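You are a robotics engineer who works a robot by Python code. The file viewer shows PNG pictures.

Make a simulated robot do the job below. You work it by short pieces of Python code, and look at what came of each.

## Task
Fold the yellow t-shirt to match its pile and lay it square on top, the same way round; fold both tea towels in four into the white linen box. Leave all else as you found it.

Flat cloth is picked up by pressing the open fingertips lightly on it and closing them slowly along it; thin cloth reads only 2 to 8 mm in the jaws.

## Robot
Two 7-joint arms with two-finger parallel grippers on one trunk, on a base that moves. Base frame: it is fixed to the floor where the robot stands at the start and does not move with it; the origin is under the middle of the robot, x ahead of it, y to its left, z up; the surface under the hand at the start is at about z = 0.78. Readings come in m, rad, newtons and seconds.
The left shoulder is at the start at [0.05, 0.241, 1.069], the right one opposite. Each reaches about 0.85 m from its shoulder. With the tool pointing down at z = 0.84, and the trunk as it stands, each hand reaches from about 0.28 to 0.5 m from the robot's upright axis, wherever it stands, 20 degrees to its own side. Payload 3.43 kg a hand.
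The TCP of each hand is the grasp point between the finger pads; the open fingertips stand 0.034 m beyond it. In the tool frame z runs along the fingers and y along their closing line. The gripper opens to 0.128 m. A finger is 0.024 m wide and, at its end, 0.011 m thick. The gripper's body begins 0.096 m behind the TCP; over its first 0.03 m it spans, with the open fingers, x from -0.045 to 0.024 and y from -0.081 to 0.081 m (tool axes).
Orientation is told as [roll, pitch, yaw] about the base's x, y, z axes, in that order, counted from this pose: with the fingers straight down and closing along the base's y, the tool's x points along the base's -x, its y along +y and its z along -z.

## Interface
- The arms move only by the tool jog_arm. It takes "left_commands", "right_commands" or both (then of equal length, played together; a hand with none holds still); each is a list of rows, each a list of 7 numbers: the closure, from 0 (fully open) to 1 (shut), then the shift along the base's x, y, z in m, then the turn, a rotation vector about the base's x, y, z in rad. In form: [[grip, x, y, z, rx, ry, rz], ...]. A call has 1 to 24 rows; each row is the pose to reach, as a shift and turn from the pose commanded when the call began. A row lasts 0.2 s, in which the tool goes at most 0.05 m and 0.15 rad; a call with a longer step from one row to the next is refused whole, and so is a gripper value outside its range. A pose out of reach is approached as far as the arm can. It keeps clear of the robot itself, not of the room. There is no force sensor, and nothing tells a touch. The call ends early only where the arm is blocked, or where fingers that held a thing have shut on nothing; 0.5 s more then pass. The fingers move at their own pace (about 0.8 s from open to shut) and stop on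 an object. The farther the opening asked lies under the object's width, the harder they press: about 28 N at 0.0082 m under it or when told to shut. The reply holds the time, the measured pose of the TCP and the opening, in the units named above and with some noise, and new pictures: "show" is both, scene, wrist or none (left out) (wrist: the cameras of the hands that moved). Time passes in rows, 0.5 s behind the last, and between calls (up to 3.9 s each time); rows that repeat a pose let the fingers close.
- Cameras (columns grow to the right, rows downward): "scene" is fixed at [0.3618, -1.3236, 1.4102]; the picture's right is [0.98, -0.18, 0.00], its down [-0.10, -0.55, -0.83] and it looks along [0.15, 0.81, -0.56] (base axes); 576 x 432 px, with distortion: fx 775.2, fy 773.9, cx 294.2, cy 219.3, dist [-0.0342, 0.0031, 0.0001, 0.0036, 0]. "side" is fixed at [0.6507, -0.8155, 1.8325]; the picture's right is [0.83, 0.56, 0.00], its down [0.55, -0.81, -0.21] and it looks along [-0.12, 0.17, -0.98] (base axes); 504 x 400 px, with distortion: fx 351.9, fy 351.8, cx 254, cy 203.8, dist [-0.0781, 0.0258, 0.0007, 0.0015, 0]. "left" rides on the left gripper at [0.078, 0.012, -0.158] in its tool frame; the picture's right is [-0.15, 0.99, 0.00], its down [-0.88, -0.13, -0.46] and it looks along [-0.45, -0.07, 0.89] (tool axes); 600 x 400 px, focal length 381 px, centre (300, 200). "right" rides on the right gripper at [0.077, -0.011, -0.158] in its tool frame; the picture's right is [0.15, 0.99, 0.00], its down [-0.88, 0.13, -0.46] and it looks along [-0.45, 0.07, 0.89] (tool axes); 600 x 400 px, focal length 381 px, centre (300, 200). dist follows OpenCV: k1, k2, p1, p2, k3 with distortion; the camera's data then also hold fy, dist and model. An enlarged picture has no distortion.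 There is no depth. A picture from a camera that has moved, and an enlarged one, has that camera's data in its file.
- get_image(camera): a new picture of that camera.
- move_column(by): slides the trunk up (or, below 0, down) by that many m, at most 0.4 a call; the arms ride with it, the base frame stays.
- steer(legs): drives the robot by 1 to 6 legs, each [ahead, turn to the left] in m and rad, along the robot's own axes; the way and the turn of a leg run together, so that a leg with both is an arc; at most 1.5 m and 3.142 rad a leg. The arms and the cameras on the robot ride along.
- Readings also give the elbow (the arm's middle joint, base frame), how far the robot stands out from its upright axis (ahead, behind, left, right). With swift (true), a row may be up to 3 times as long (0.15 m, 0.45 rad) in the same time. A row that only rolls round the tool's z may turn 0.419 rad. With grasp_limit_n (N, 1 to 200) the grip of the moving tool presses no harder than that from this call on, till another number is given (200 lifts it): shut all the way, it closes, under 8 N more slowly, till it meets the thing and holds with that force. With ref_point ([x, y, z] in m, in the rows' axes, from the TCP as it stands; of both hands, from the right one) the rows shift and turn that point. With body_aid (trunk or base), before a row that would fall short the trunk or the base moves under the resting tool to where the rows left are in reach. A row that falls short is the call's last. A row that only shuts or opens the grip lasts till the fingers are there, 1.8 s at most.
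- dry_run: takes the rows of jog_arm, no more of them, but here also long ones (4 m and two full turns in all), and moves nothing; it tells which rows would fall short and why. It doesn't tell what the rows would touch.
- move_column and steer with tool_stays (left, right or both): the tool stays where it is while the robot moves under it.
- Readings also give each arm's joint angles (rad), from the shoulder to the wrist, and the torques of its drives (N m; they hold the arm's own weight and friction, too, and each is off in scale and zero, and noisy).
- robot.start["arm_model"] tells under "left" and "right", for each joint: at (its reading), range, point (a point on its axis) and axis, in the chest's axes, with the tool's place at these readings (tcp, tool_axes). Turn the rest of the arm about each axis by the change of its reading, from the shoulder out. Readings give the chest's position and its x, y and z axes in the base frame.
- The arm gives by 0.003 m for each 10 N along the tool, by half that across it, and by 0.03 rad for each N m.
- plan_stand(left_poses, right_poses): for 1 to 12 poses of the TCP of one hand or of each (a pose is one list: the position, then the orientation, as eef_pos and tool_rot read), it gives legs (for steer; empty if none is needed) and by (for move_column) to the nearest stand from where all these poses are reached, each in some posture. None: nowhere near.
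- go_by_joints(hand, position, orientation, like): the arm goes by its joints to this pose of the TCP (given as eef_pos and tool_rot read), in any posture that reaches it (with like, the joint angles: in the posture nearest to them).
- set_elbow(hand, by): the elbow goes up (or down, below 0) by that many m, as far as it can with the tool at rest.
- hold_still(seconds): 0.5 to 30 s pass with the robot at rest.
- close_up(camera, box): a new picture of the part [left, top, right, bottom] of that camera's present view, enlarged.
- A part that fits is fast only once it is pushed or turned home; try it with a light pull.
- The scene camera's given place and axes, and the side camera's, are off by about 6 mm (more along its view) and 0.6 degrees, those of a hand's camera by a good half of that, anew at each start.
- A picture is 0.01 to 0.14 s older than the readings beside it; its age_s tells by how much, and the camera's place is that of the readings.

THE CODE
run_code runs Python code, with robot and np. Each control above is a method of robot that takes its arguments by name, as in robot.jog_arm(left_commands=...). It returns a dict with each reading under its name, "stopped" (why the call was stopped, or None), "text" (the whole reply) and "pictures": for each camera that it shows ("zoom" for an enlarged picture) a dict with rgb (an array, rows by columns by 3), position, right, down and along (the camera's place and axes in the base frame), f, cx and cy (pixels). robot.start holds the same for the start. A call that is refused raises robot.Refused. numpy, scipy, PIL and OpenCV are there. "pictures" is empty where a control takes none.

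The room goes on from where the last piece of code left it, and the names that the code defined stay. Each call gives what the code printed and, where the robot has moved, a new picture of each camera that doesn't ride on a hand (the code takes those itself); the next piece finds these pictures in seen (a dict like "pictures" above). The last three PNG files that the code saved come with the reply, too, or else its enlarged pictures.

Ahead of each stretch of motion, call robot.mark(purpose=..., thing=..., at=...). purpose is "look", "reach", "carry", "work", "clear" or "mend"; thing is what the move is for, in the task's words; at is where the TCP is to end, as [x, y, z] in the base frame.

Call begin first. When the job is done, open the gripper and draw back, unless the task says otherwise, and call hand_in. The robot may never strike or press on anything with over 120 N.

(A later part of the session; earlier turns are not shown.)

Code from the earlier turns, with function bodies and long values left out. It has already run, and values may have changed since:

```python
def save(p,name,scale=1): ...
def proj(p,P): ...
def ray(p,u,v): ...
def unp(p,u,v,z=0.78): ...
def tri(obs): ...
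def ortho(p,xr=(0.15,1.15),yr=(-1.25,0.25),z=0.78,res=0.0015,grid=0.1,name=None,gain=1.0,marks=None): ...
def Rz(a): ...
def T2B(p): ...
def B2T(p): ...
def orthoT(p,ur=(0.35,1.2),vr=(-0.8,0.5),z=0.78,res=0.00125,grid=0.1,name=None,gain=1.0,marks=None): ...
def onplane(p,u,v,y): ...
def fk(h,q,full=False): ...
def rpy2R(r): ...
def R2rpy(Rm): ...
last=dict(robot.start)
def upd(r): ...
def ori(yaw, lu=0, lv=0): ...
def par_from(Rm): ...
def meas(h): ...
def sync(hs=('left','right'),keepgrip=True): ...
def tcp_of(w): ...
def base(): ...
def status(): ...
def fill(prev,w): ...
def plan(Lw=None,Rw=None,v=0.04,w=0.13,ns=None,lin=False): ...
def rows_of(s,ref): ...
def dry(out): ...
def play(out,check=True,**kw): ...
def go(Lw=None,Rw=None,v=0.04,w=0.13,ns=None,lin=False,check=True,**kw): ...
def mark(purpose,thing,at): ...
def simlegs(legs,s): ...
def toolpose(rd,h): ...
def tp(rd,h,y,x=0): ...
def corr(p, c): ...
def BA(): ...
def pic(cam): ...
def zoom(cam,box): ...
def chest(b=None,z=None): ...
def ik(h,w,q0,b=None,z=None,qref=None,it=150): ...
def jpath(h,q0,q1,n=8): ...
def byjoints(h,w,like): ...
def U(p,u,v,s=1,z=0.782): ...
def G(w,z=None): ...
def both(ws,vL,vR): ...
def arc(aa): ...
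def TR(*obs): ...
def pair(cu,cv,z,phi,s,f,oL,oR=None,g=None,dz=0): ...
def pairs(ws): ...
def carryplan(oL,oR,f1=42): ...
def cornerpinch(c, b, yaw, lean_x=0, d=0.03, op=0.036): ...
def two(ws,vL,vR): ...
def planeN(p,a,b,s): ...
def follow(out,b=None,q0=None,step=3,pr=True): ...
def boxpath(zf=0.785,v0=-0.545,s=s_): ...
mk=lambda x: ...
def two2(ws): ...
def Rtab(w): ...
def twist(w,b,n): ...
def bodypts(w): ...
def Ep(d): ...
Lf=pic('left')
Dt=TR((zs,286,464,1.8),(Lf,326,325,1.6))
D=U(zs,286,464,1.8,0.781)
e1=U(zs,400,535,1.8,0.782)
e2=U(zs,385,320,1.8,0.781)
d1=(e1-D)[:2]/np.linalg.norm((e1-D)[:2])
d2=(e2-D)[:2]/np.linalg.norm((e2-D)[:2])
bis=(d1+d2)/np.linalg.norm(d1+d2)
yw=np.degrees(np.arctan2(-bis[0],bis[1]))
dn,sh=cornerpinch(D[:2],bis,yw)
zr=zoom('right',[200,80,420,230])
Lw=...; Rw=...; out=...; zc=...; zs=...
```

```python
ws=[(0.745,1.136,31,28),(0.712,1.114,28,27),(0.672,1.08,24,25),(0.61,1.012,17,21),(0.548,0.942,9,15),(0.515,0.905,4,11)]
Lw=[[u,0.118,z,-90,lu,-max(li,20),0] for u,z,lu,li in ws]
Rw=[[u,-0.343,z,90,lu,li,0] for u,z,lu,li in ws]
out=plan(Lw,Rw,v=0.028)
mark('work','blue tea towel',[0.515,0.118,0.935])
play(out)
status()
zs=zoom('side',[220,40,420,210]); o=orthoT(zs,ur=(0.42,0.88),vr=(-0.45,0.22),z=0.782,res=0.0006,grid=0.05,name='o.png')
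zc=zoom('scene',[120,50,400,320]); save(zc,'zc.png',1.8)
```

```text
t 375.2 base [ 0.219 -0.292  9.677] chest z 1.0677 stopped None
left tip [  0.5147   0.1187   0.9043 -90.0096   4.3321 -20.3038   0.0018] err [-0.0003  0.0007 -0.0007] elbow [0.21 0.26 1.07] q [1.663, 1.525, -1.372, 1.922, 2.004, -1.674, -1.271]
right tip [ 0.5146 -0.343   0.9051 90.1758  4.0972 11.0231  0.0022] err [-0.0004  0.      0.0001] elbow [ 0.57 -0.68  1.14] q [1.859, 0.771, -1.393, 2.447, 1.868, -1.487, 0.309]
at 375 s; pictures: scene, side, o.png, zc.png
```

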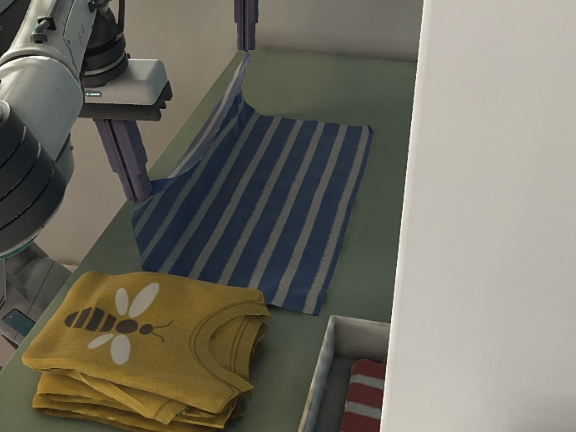

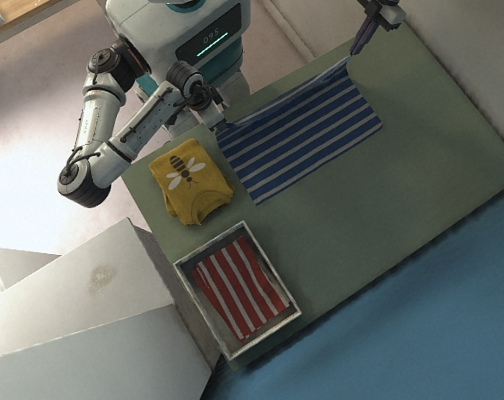

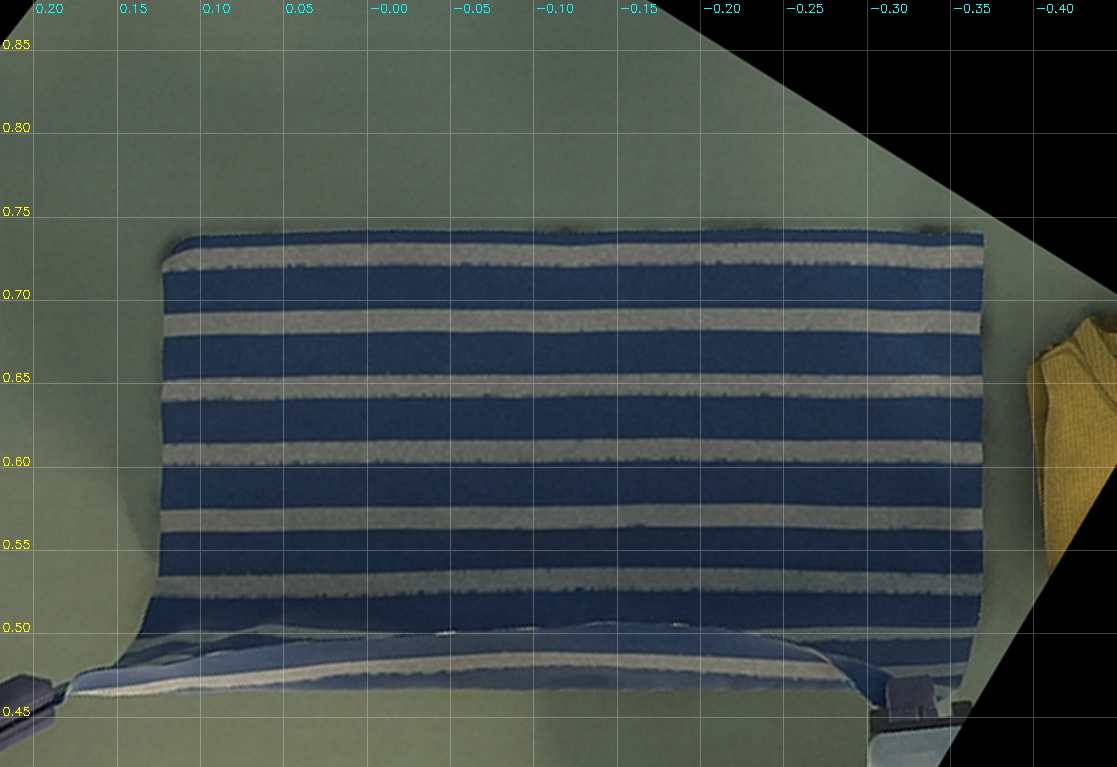

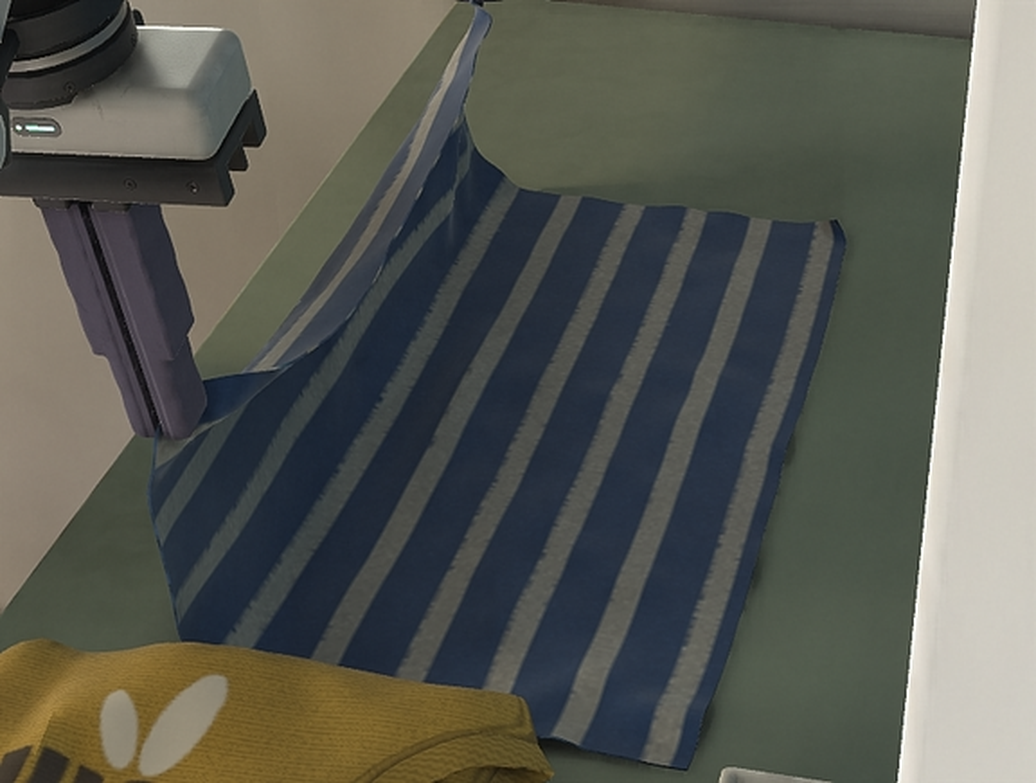

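```python
z1=zoom('scene',[345,110,390,145]); save(z1,'z1.png',1.2)
zl=zoom('left',[150,30,450,230]); save(zl,'zl.png',1.6)
z2=zoom('scene',[200,25,290,135]); save(z2,'z2.png',1.6)
```

```text
at 375 s; pictures: z1.png, zl.png, z2.png
```

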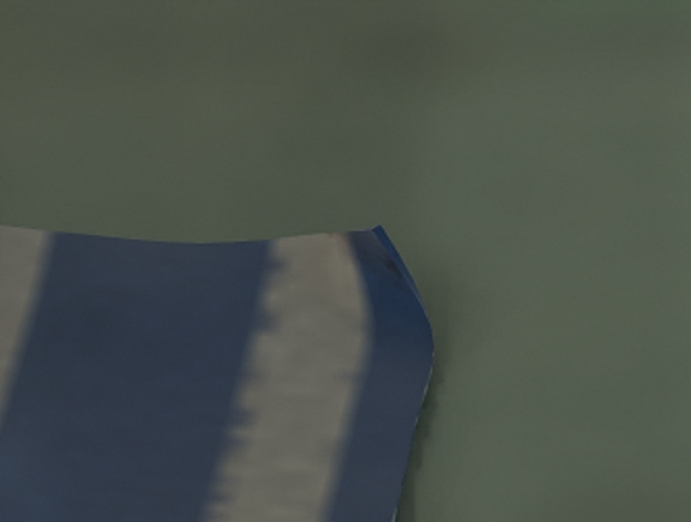

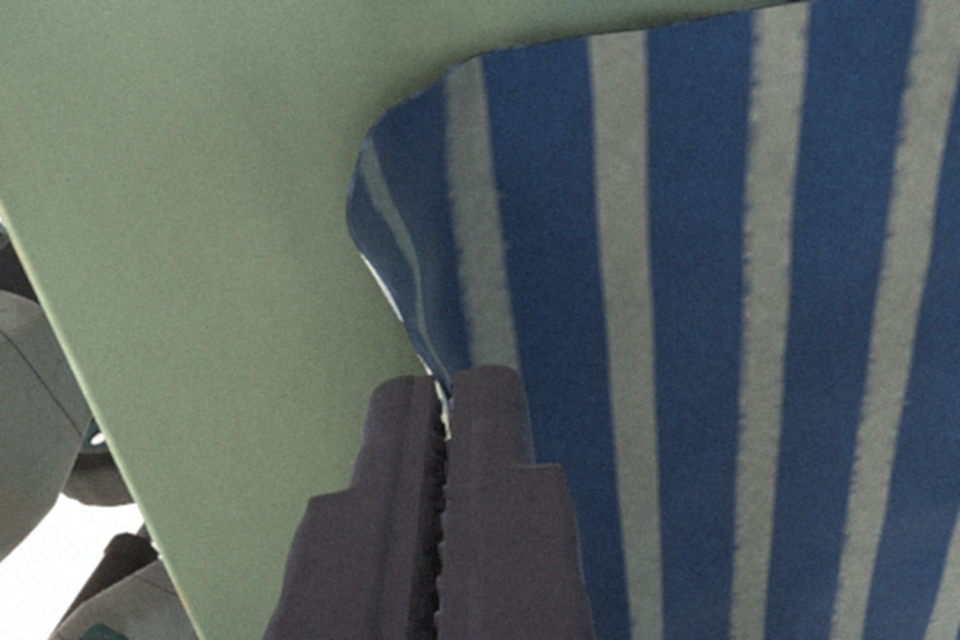

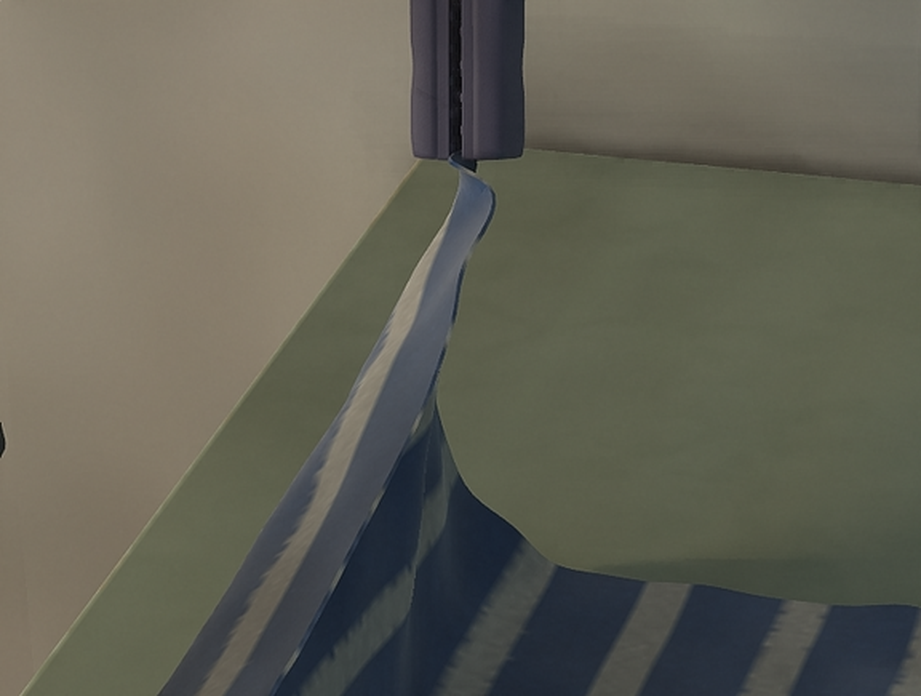

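```python
A_=[(0.55,0.93,7,24,15),(0.605,0.93,9,29,20),(0.662,0.901,11,33,25),(0.706,0.856,11,36,28),(0.724,0.824,11,38,30),(0.718,0.797,11,38,30)]
vl=[0.117,0.115,0.114,0.113,0.112,0.112]; vr=[-0.345,-0.348,-0.35,-0.351,-0.352,-0.352]
Lw=[[a[0],v,a[1],-90,a[2],-a[3],0] for a,v in zip(A_,vl)]
Rw=[[a[0],v,a[1],90,a[2],a[4],0] for a,v in zip(A_,vr)]
out=plan(Lw,Rw,v=[0.025,0.025,0.025,0.025,0.018,0.01])
r=follow(out,step=20)
play(out)
status()
zs=zoom('side',[220,60,420,220]); o=orthoT(zs,ur=(0.48,0.82),vr=(-0.45,0.22),z=0.785,res=0.0006,grid=0.05,name='o.png')
zc=zoom('scene',[170,80,410,330]); save(zc,'zc.png',2.0)
zl=zoom('left',[100,30,500,300]); save(zl,'zl.png',1.5)
```

```text
left [  0.52   0.12   0.9  -90.     4.   -20.  ] [ 1.66  1.52 -1.37  1.92  2.   -1.68 -1.26] 0.0 el [0.21 0.26 1.07] cam [0.5  0.28 1.06]
left [  0.72   0.11   0.8  -90.    11.   -38.  ] [ 1.36  0.96 -1.42  1.03  2.17 -1.4  -1.77] 0.0 el [0.38 0.22 1.03] cam [0.69 0.31 0.89]
right [ 0.52 -0.34  0.9  90.    4.   11.  ] [ 1.86  0.77 -1.39  2.44  1.87 -1.49  0.31] 0.0 el [ 0.57 -0.68  1.14] cam [ 0.5  -0.48  1.08]
right [ 0.72 -0.35  0.8  90.   11.   30.  ] [ 1.41  1.05 -1.51  2.01  1.51 -0.97 -0.45] 0.0 el [ 0.52 -0.75  1.04] cam [ 0.69 -0.54  0.92]
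t 379.4 base [ 0.219 -0.292  9.677] chest z 1.069 stopped None
left tip [  0.717    0.1127   0.7972 -89.8309  11.0502 -37.7156   0.0018] err [-0.001   0.0007  0.0002] elbow [0.37 0.22 1.04] q [1.395, 0.97, -1.482, 1.035, 2.203, -1.382, -1.78]
right tip [ 0.718  -0.3521  0.7971 90.0051 10.8582 30.1115  0.0022] err [ 0.     -0.0001  0.0001] elbow [ 0.52 -0.75  1.04] q [1.4, 1.049, -1.51, 2.009, 1.515, -0.974, -0.456]
at 380 s; pictures: scene, side, o.png, zc.png, zl.png
```

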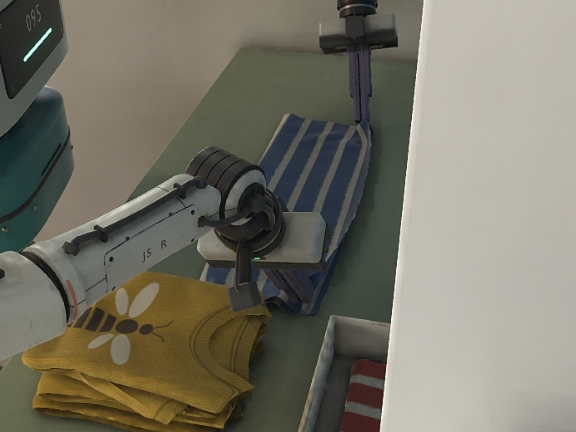

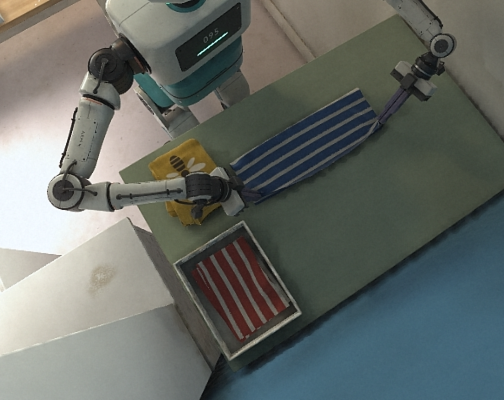

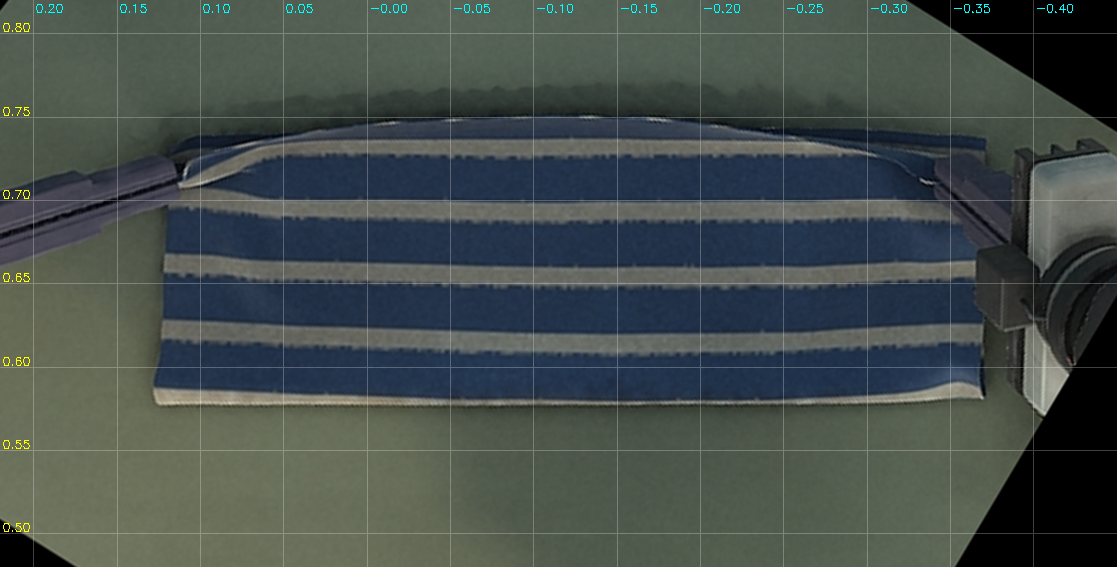

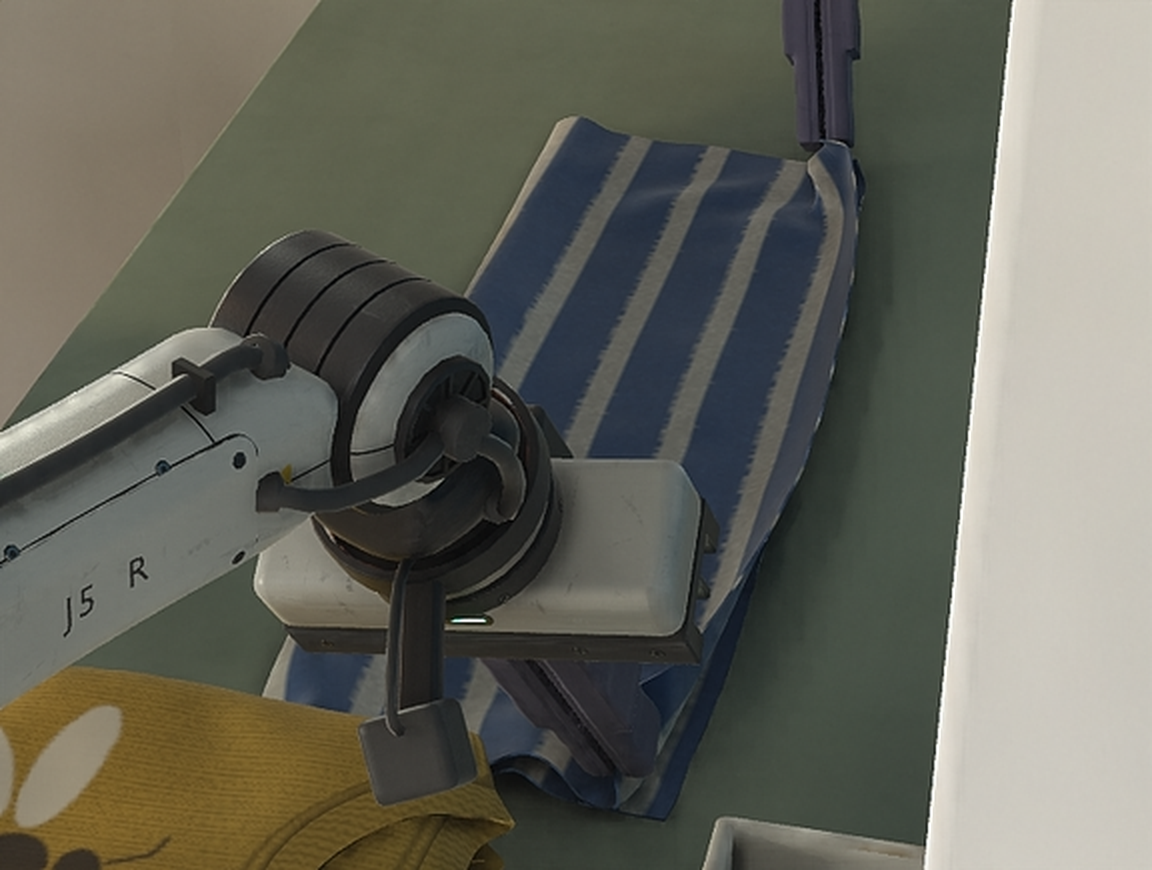

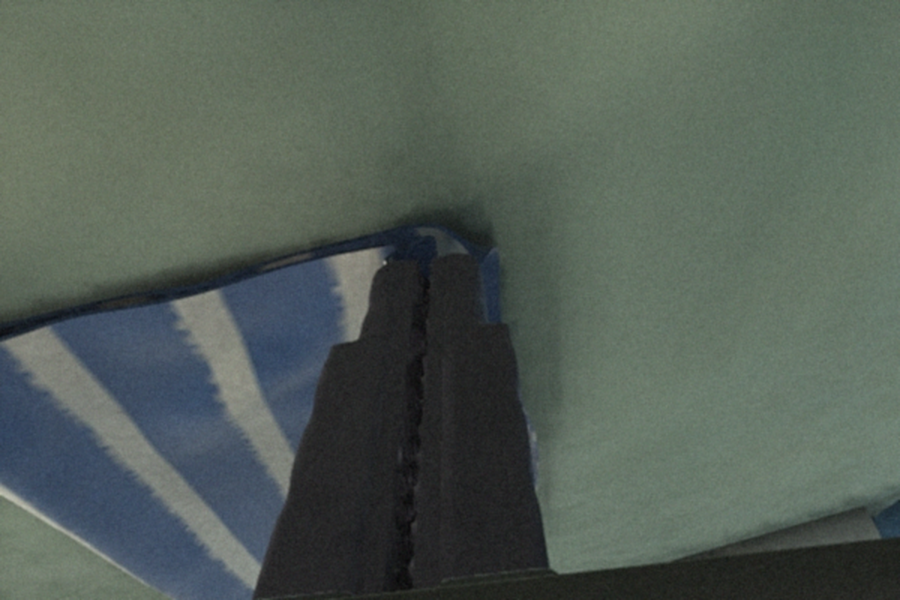

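```python
Lw=[[0.719,0.113,0.797,-90,11,-38,0.02],[0.727,0.128,0.802,-90,11,-38,0.02],[0.728,0.138,0.835,-85,11,-33,0.028],[0.675,0.085,0.885,-52,14,-17,0.06]]
Rw=[[0.719,-0.353,0.797,90,11,30,0.02],[0.728,-0.366,0.803,90,11,30,0.02],[0.731,-0.372,0.84,95,11,26,0.028],[0.725,-0.295,0.89,130,10,12,0.06]]
out=plan(Lw,Rw,v=[0.004,0.008,0.02,0.035],ns=[3,2,2,None])
mark('clear','blue tea towel',[0.675,0.085,0.915])
play(out)
status()
zs=zoom('side',[220,60,420,220]); o=orthoT(zs,ur=(0.48,0.82),vr=(-0.45,0.22),z=0.785,res=0.0006,grid=0.05,name='o.png')
zc=zoom('scene',[170,80,410,330]); save(zc,'zc.png',2.0)
Rf=pic('right'); save(Rf,'Rf.png',1.6)
```

```text
t 383.6 base [ 0.219 -0.292  9.677] chest z 1.0683 stopped None
left tip [  0.6749   0.0862   0.8846 -52.1593  14.2396 -17.0895   0.0598] err [-0.0001  0.0012 -0.0004] elbow [0.32 0.25 1.09] q [1.744, 1.15, -1.587, 1.665, 1.85, -1.37, -0.571]
right tip [  0.7247  -0.2953   0.8906 130.1467  10.1024  12.0875   0.0601] err [-0.0003 -0.0003  0.0006] elbow [ 0.6  -0.64  1.11] q [1.714, 0.613, -1.489, 1.794, 1.593, -1.461, -0.904]
at 384 s; pictures: scene, side, o.png, zc.png, Rf.png
```

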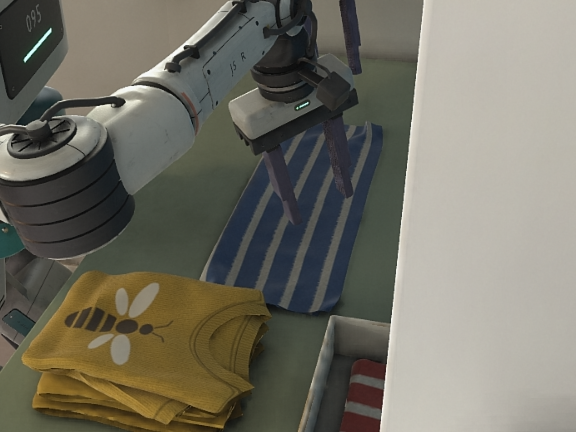

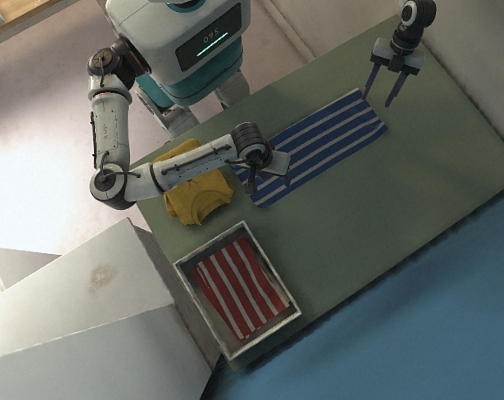

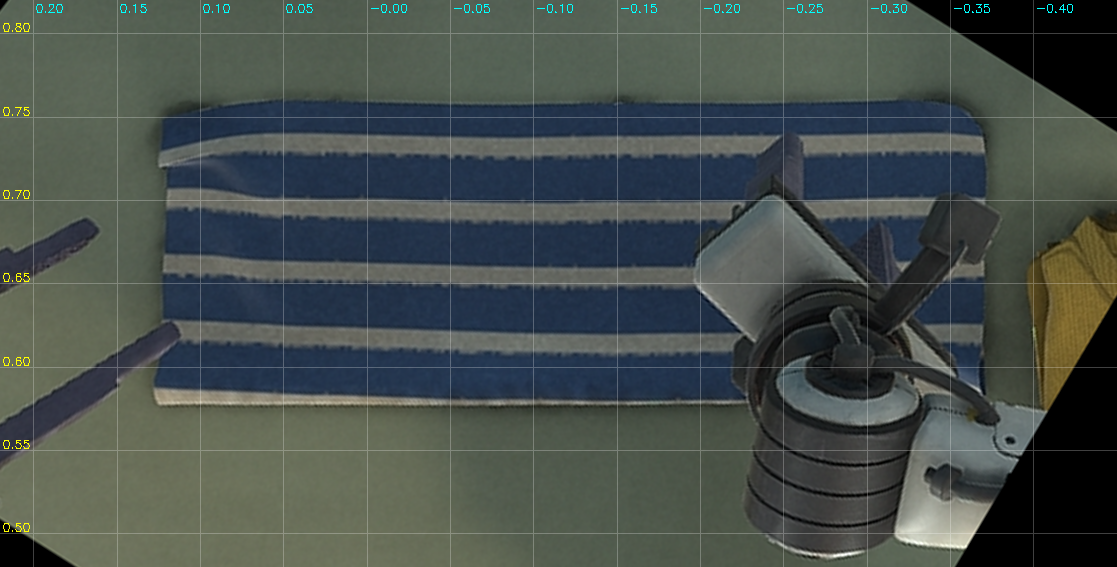

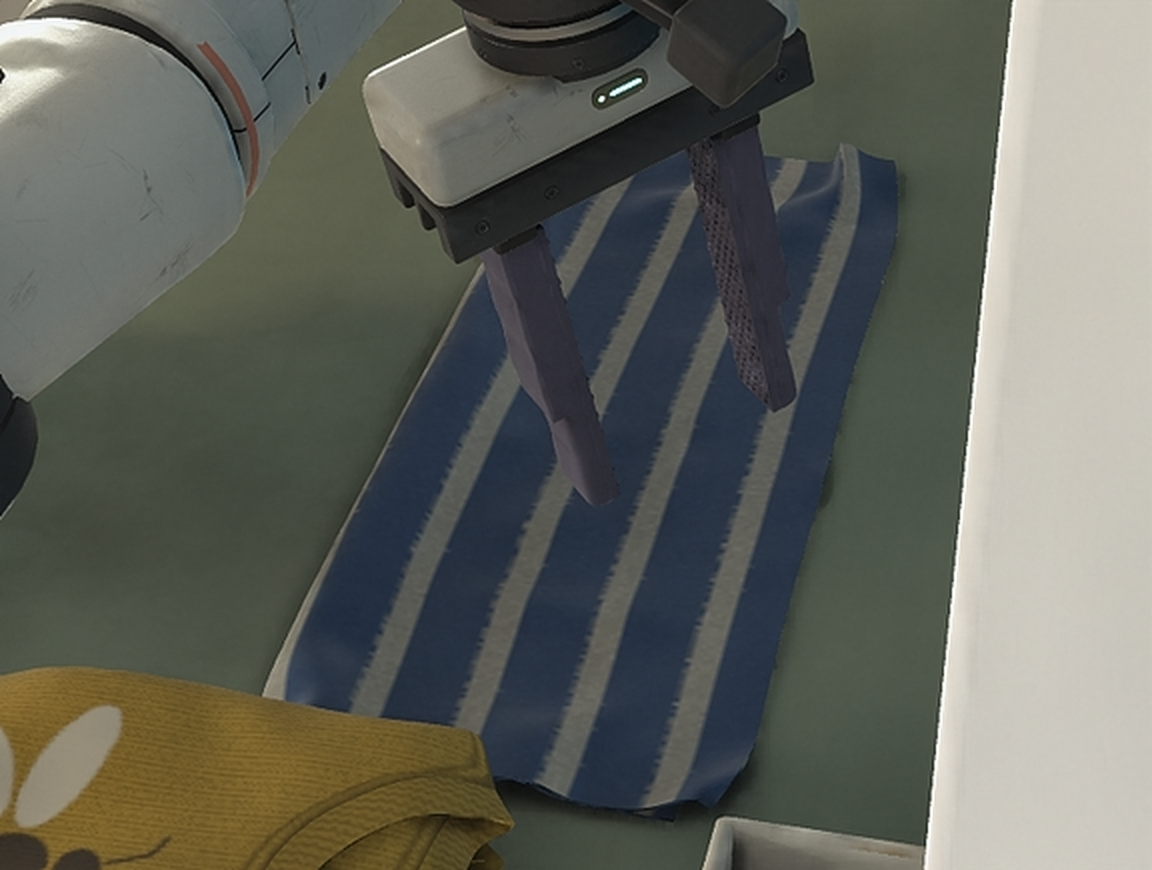

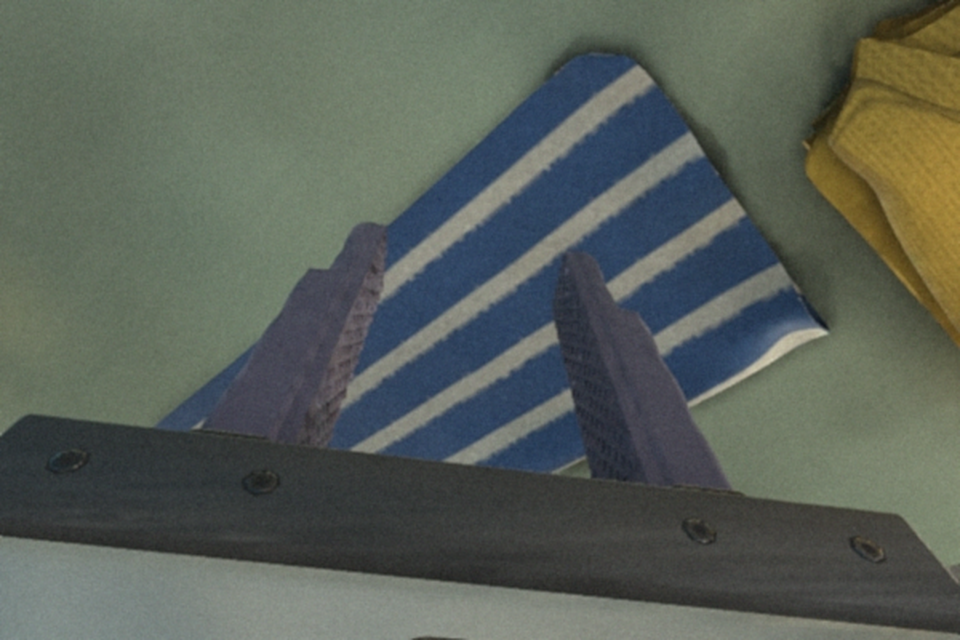

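```python
cu,cv=0.664,-0.1235; s2=0.056; op=0.078
Lp,Rp=pairs([(cu,cv,0.82,180,s2,0,13,-6,op,0.0007),(cu,cv,0.791,180,s2,0,13,-6,op,0.0007),(cu,cv,0.7824,180,s2,0,13,-6,op,0.0007)])
Lw=[[0.62,-0.02,0.865,-17,13,-6,op]]+Lp
Rw=[[0.722,-0.205,0.865,163,7,4,op]]+Rp
out=plan(Lw,Rw,v=[0.035,0.03,0.014,0.005])
r=follow(out,step=6)
mark('reach','blue tea towel, middle line',[cu,cv,0.815])
play(out)
status()
cl=[G(op-0.007),G(0),G(0)]
go(cl,cl,ns=[1,12,2],lin=True)
status()
zl=zoom('left',[120,50,480,290]); save(zl,'zl.png',1.5)
zr=zoom('right',[120,50,480,290]); save(zr,'zr.png',1.5)
zc=zoom('scene',[190,100,400,310]); save(zc,'zc.png',1.8)
```

```text
left [  0.68   0.08   0.88 -52.    14.   -17.  ] [ 1.75  1.15 -1.59  1.66  1.85 -1.37 -0.56] 0.0 el [0.32 0.25 1.09] cam [0.57 0.22 1.03]
left [  0.62  -0.05   0.86 -11.4   13.    -4.07] [ 1.82  0.92 -1.68  2.14  1.59 -1.39  0.85] 0.0 el [0.38 0.22 1.12] cam [ 0.48 -0.02  1.03]
left [ 0.61 -0.12  0.79  0.   13.   -0.  ] [ 1.72  0.63 -1.78  2.15  1.38 -1.35  1.38] 0.0 el [0.46 0.16 1.1 ] cam [ 0.47 -0.12  0.96]
left [ 0.61 -0.12  0.78  0.   13.   -0.  ] [ 1.71  0.62 -1.79  2.15  1.36 -1.34  1.38] 0.0 el [0.46 0.16 1.1 ] cam [ 0.47 -0.12  0.95]
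right [  0.72  -0.3    0.89 130.    10.    12.  ] [ 1.71  0.61 -1.49  1.79  1.59 -1.46 -0.9 ] 0.0 el [ 0.6  -0.64  1.11] cam [ 0.76 -0.41  1.08]
right [  0.72  -0.18   0.86 168.54   6.65   2.69] [ 1.7   0.11 -1.57  1.33  1.59 -1.55 -1.55] 0.0 el [ 0.62 -0.49  1.11] cam [ 0.8  -0.21  1.06]
right [  0.72  -0.12   0.79 180.     6.    -0.  ] [ 1.6  -0.14 -1.65  1.02  1.53 -1.49 -1.8 ] 0.0 el [ 0.6  -0.41  1.07] cam [ 0.8  -0.12  1.  ]
right [  0.72  -0.12   0.78 180.     6.    -0.  ] [ 1.58 -0.14 -1.66  1.02  1.53 -1.48 -1.8 ] 0.0 el [ 0.6  -0.41  1.07] cam [ 0.8  -0.12  0.99]
t 386.7 base [ 0.219 -0.292  9.677] chest z 1.0679 stopped None
left tip [ 0.6074 -0.1225  0.7846 -0.1336 13.1204 -0.1432  0.0778] err [-0.0006  0.001   0.0015] elbow [0.46 0.16 1.1 ] q [1.731, 0.627, -1.815, 2.15, 1.37, -1.325, 1.381]
right tip [   0.7196   -0.1235    0.7835 -179.9192    6.0159    0.1227    0.077 ] err [-0.0004  0.      0.0018] elbow [ 0.6  -0.41  1.07] q [1.581, -0.136, -1.648, 1.028, 1.518, -1.482, -1.801]
t 397.6 base [ 0.219 -0.292  9.677] chest z 1.0713 stopped None
left tip [ 0.6082 -0.1229  0.7848 -0.1645 13.1783  0.0747  0.0065] err [0.0002 0.0006 0.0017] elbow [0.46 0.16 1.11] q [1.724, 0.621, -1.819, 2.147, 1.36, -1.323, 1.382]
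right tip [   0.7194   -0.1234    0.7836 -179.8044    6.1875    0.1353    0.0036] err [-0.0006  0.0001  0.0019] elbow [ 0.6  -0.41  1.07] q [1.581, -0.138, -1.66, 1.031, 1.52, -1.473, -1.798]
at 398 s; pictures: scene, side, zl.png, zr.png, zc.png
```

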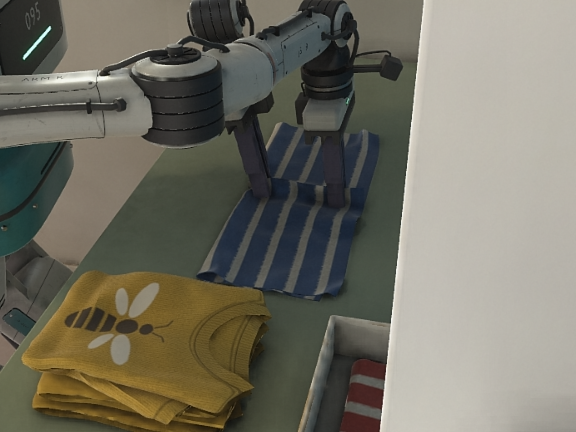

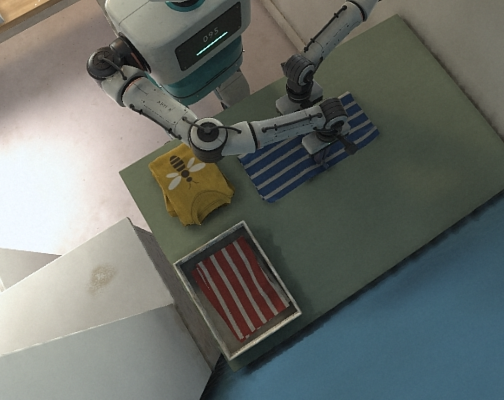

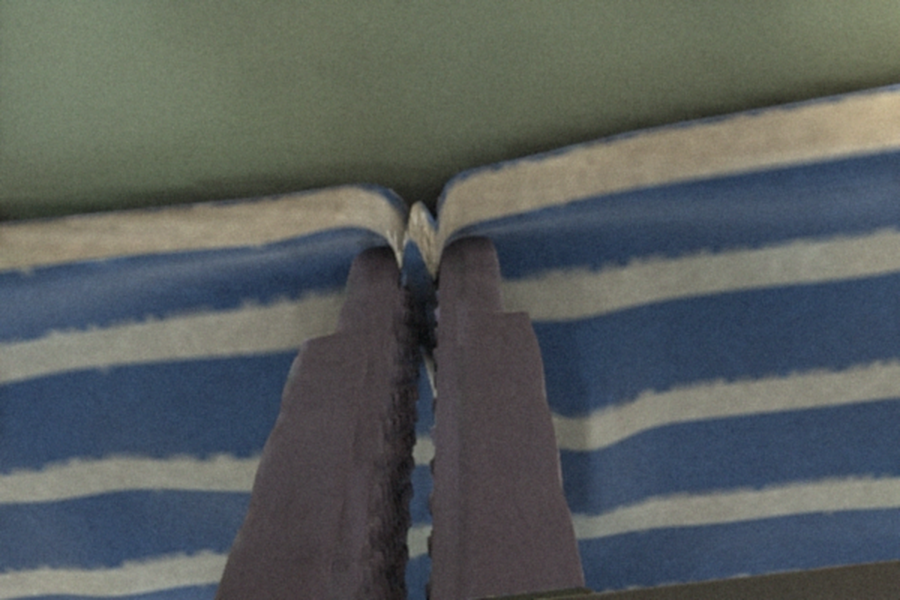

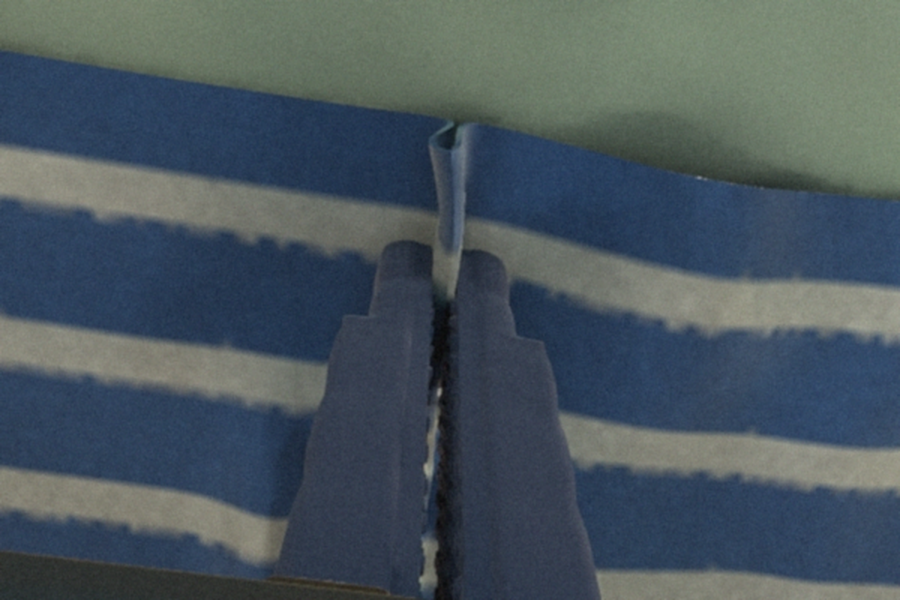

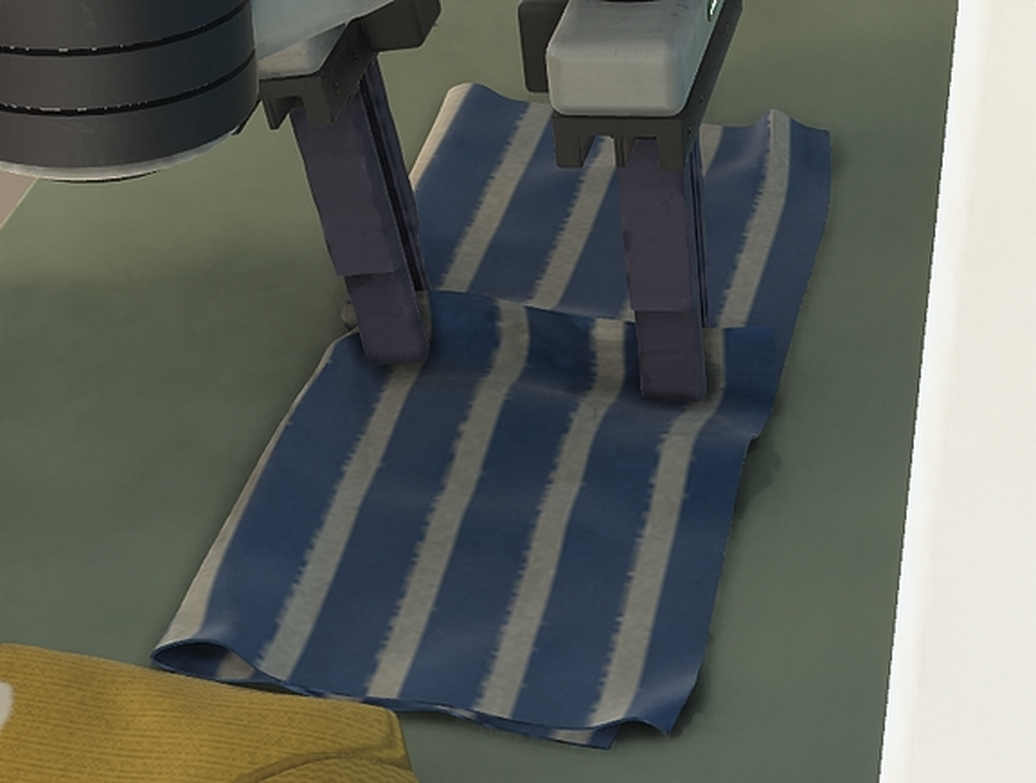

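```python
zs=zoom('side',[230,70,400,215]); o=orthoT(zs,ur=(0.52,0.82),vr=(-0.40,0.15),z=0.785,res=0.0005,grid=0.05,name='o.png')
zr=zoom('right',[250,70,400,170]); save(zr,'zr.png',1.8)
zc=zoom('scene',[300,165,385,240]); save(zc,'zc.png',1.8)
status()
```

```text
t 397.6 base [ 0.219 -0.292  9.677] chest z 1.0713 stopped None
left tip [ 0.6082 -0.1229  0.7848 -0.1645 13.1783  0.0747  0.0065] err [0.0002 0.0006 0.0017] elbow [0.46 0.16 1.11] q [1.724, 0.621, -1.819, 2.147, 1.36, -1.323, 1.382]
right tip [   0.7194   -0.1234    0.7836 -179.8044    6.1875    0.1353    0.0036] err [-0.0006  0.0001  0.0019] elbow [ 0.6  -0.41  1.07] q [1.581, -0.138, -1.66, 1.031, 1.52, -1.473, -1.798]
at 398 s; pictures: o.png, zr.png, zc.png
```

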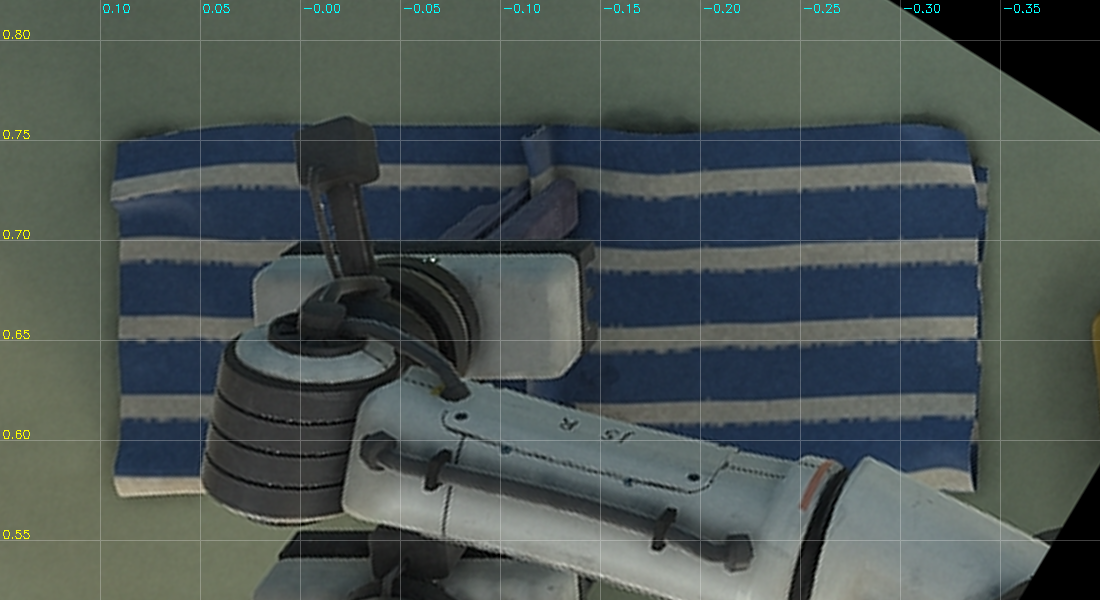

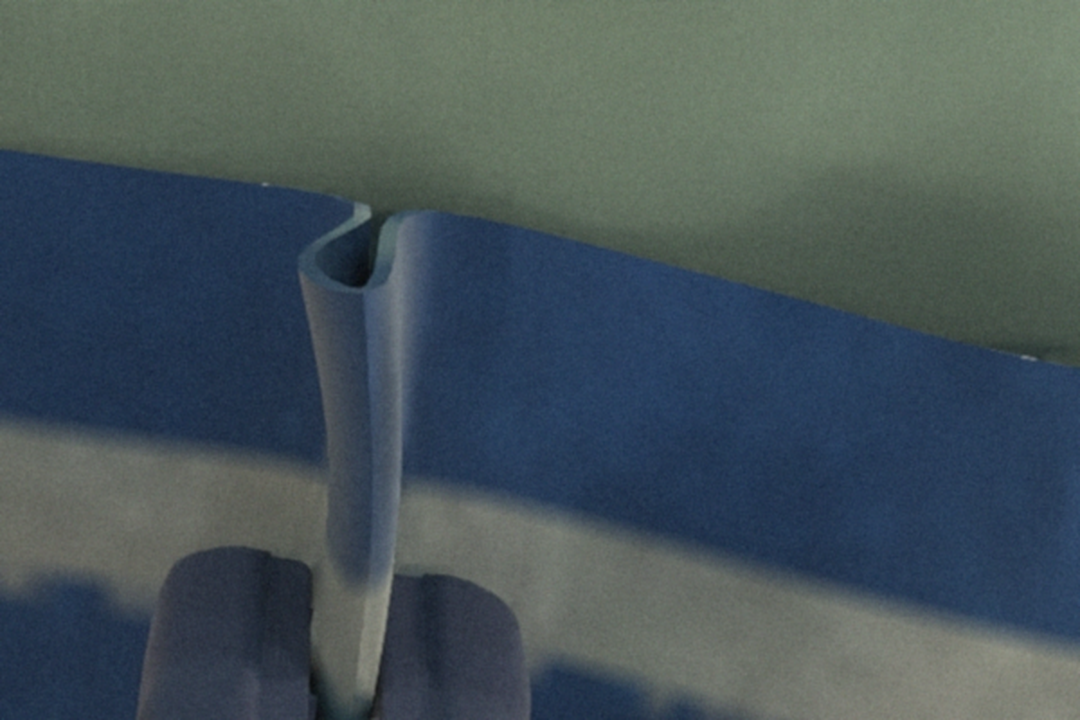

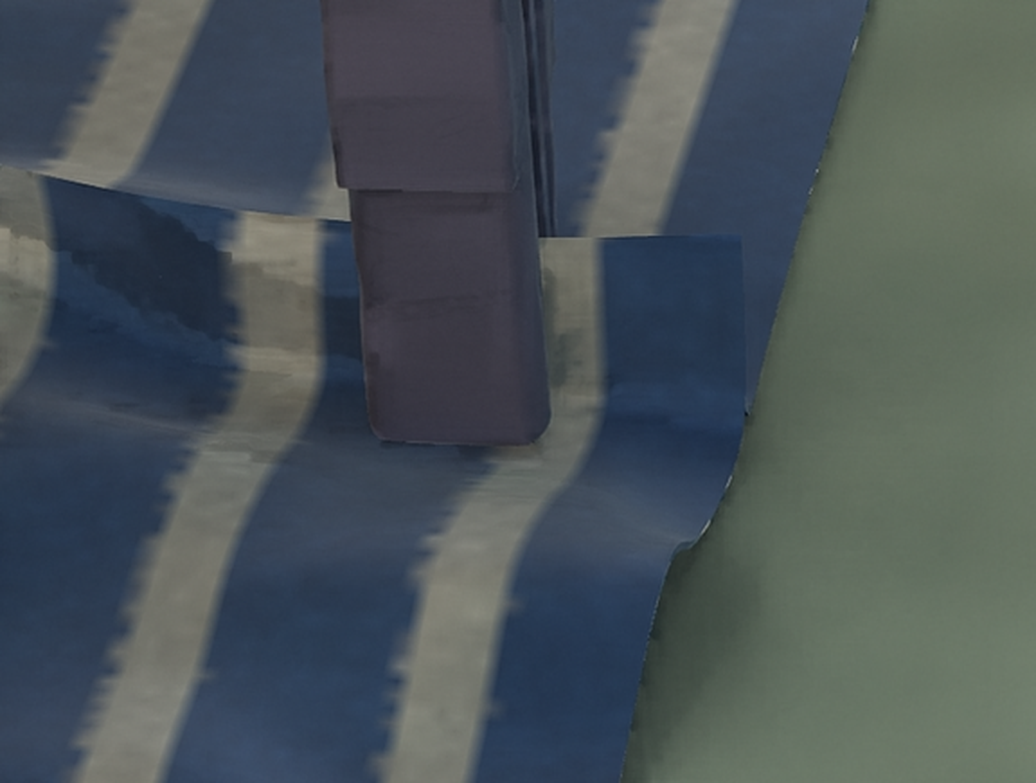

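```python
r_=robot.get_image(camera='left'); print(r_.get('left_grip_width'),r_.get('right_grip_width'),r_.get('time_s'))
Lf=zoom('left',[60,90,480,330]); save(Lf,'Lf.png',2.0)
oL=orthoT(Lf,ur=(0.56,0.78),vr=(-0.27,0.0),z=0.785,res=0.0003,grid=0.02,name='oL.png')
Rf=pic('right'); oR=orthoT(Rf,ur=(0.56,0.78),vr=(-0.27,0.0),z=0.785,res=0.0003,grid=0.02,name='oR.png')
```

```text
None None None
at 398 s; pictures: Lf.png, oL.png, oR.png
```

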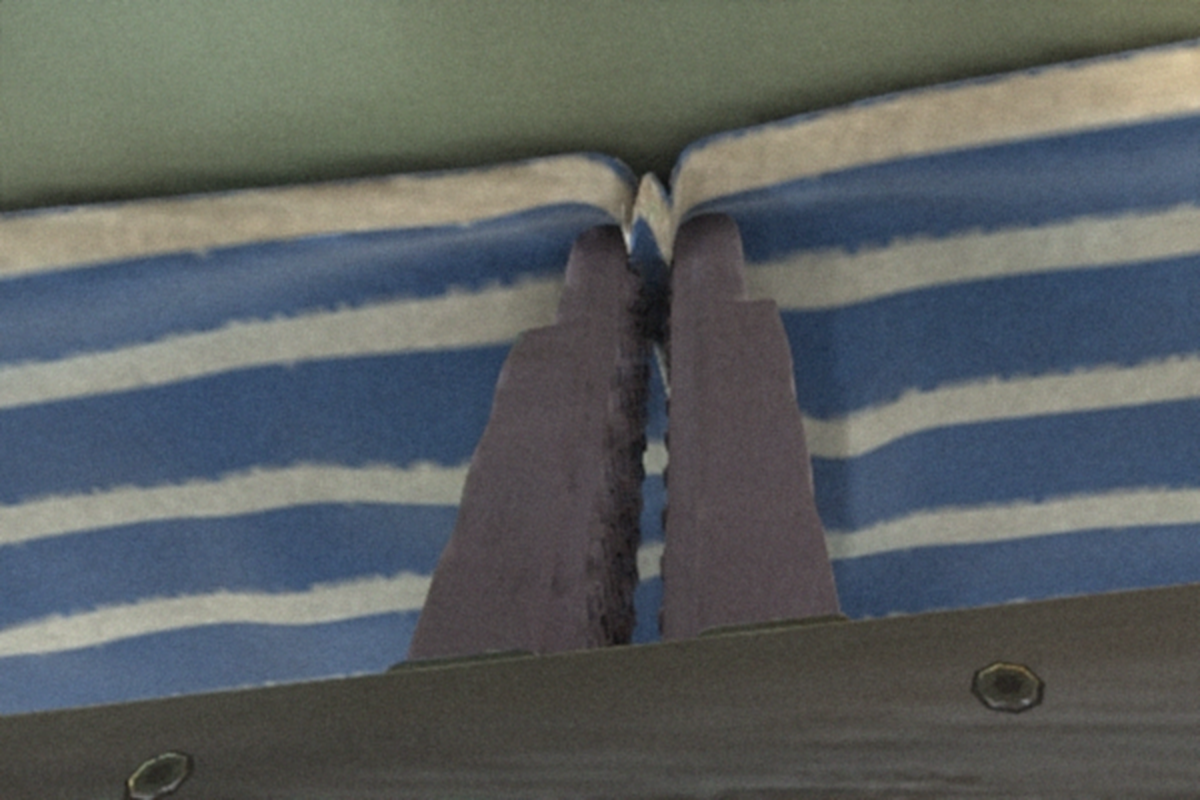

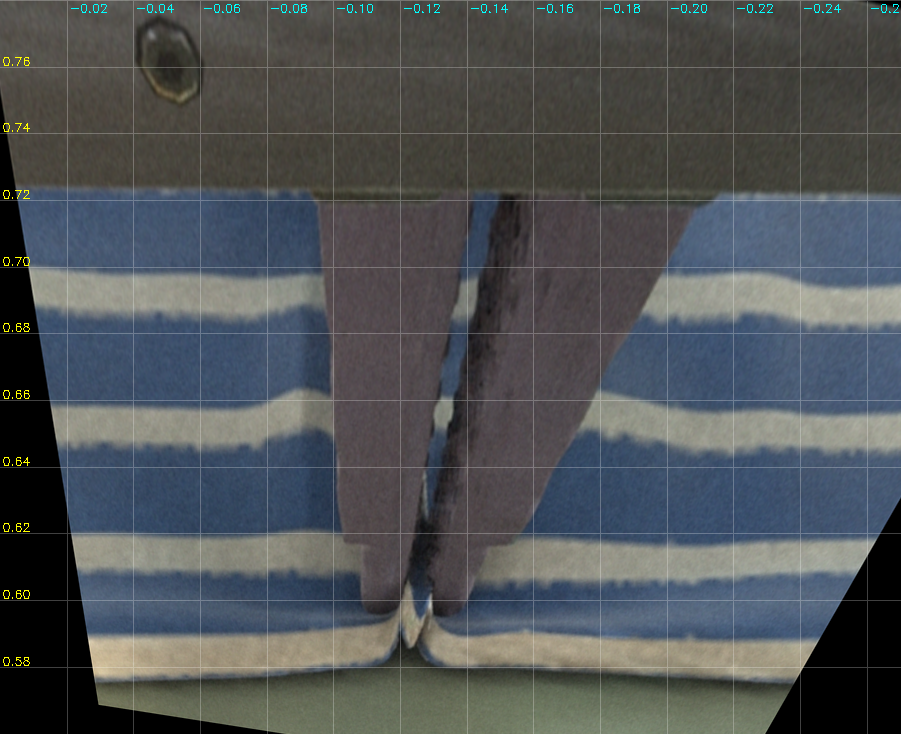

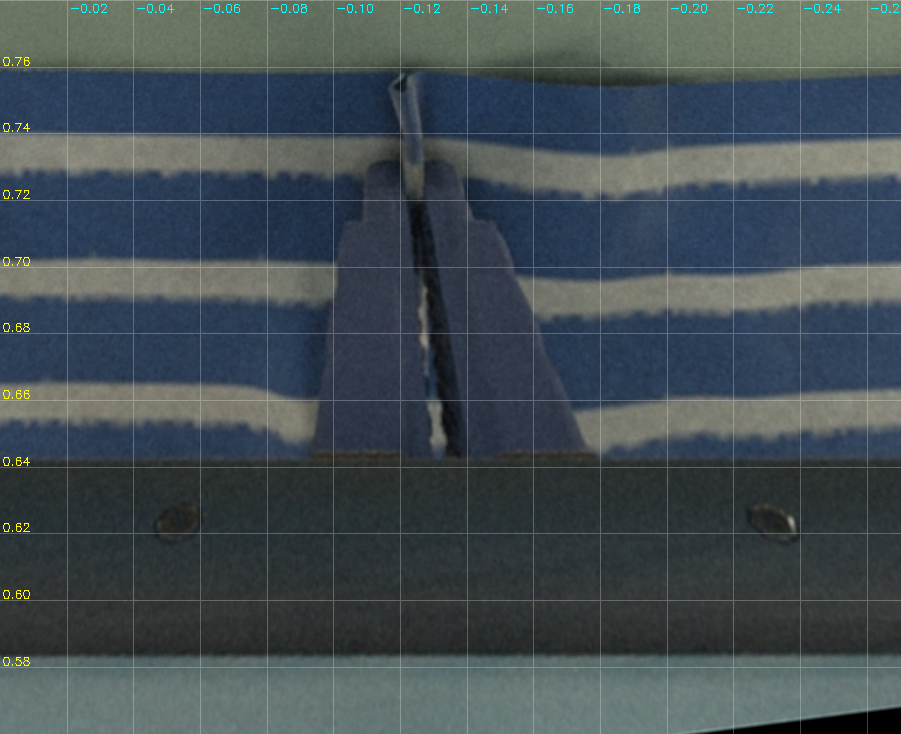

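```python
mark('carry','blue tea towel',[0.76,-0.26,1.15])
Lw,Rw=pairs([(cu,cv,0.81,180,s2,0,13,-6,0,0),(cu,cv,0.87,180,s2,2,13,-6,0,0)])
go(Lw,Rw,v=[0.012,0.02])
status()
zr=zoom('right',[120,30,480,270]); save(zr,'zr.png',1.6)
zs=zoom('side',[250,90,380,205]); save(zs,'zs.png',1.8)
zc=zoom('scene',[190,70,400,290]); save(zc,'zc.png',1.8)
```

```text
t 399.3 base [ 0.219 -0.292  9.677] chest z 1.0677 stopped None
left tip [ 0.6076 -0.1227  0.8699  0.0951 13.0054  1.8798  0.004 ] err [-0.0004  0.0008 -0.0001] elbow [0.45 0.15 1.15] q [1.901, 0.607, -1.691, 2.117, 1.609, -1.468, 1.333]
right tip [   0.7197   -0.1236    0.8707 -179.8865    6.1854    1.7815    0.0036] err [-0.0003 -0.0001  0.0007] elbow [ 0.6  -0.42  1.12] q [1.731, -0.112, -1.571, 1.047, 1.62, -1.578, -1.812]
at 399 s; pictures: scene, side, zr.png, zs.png, zc.png
```

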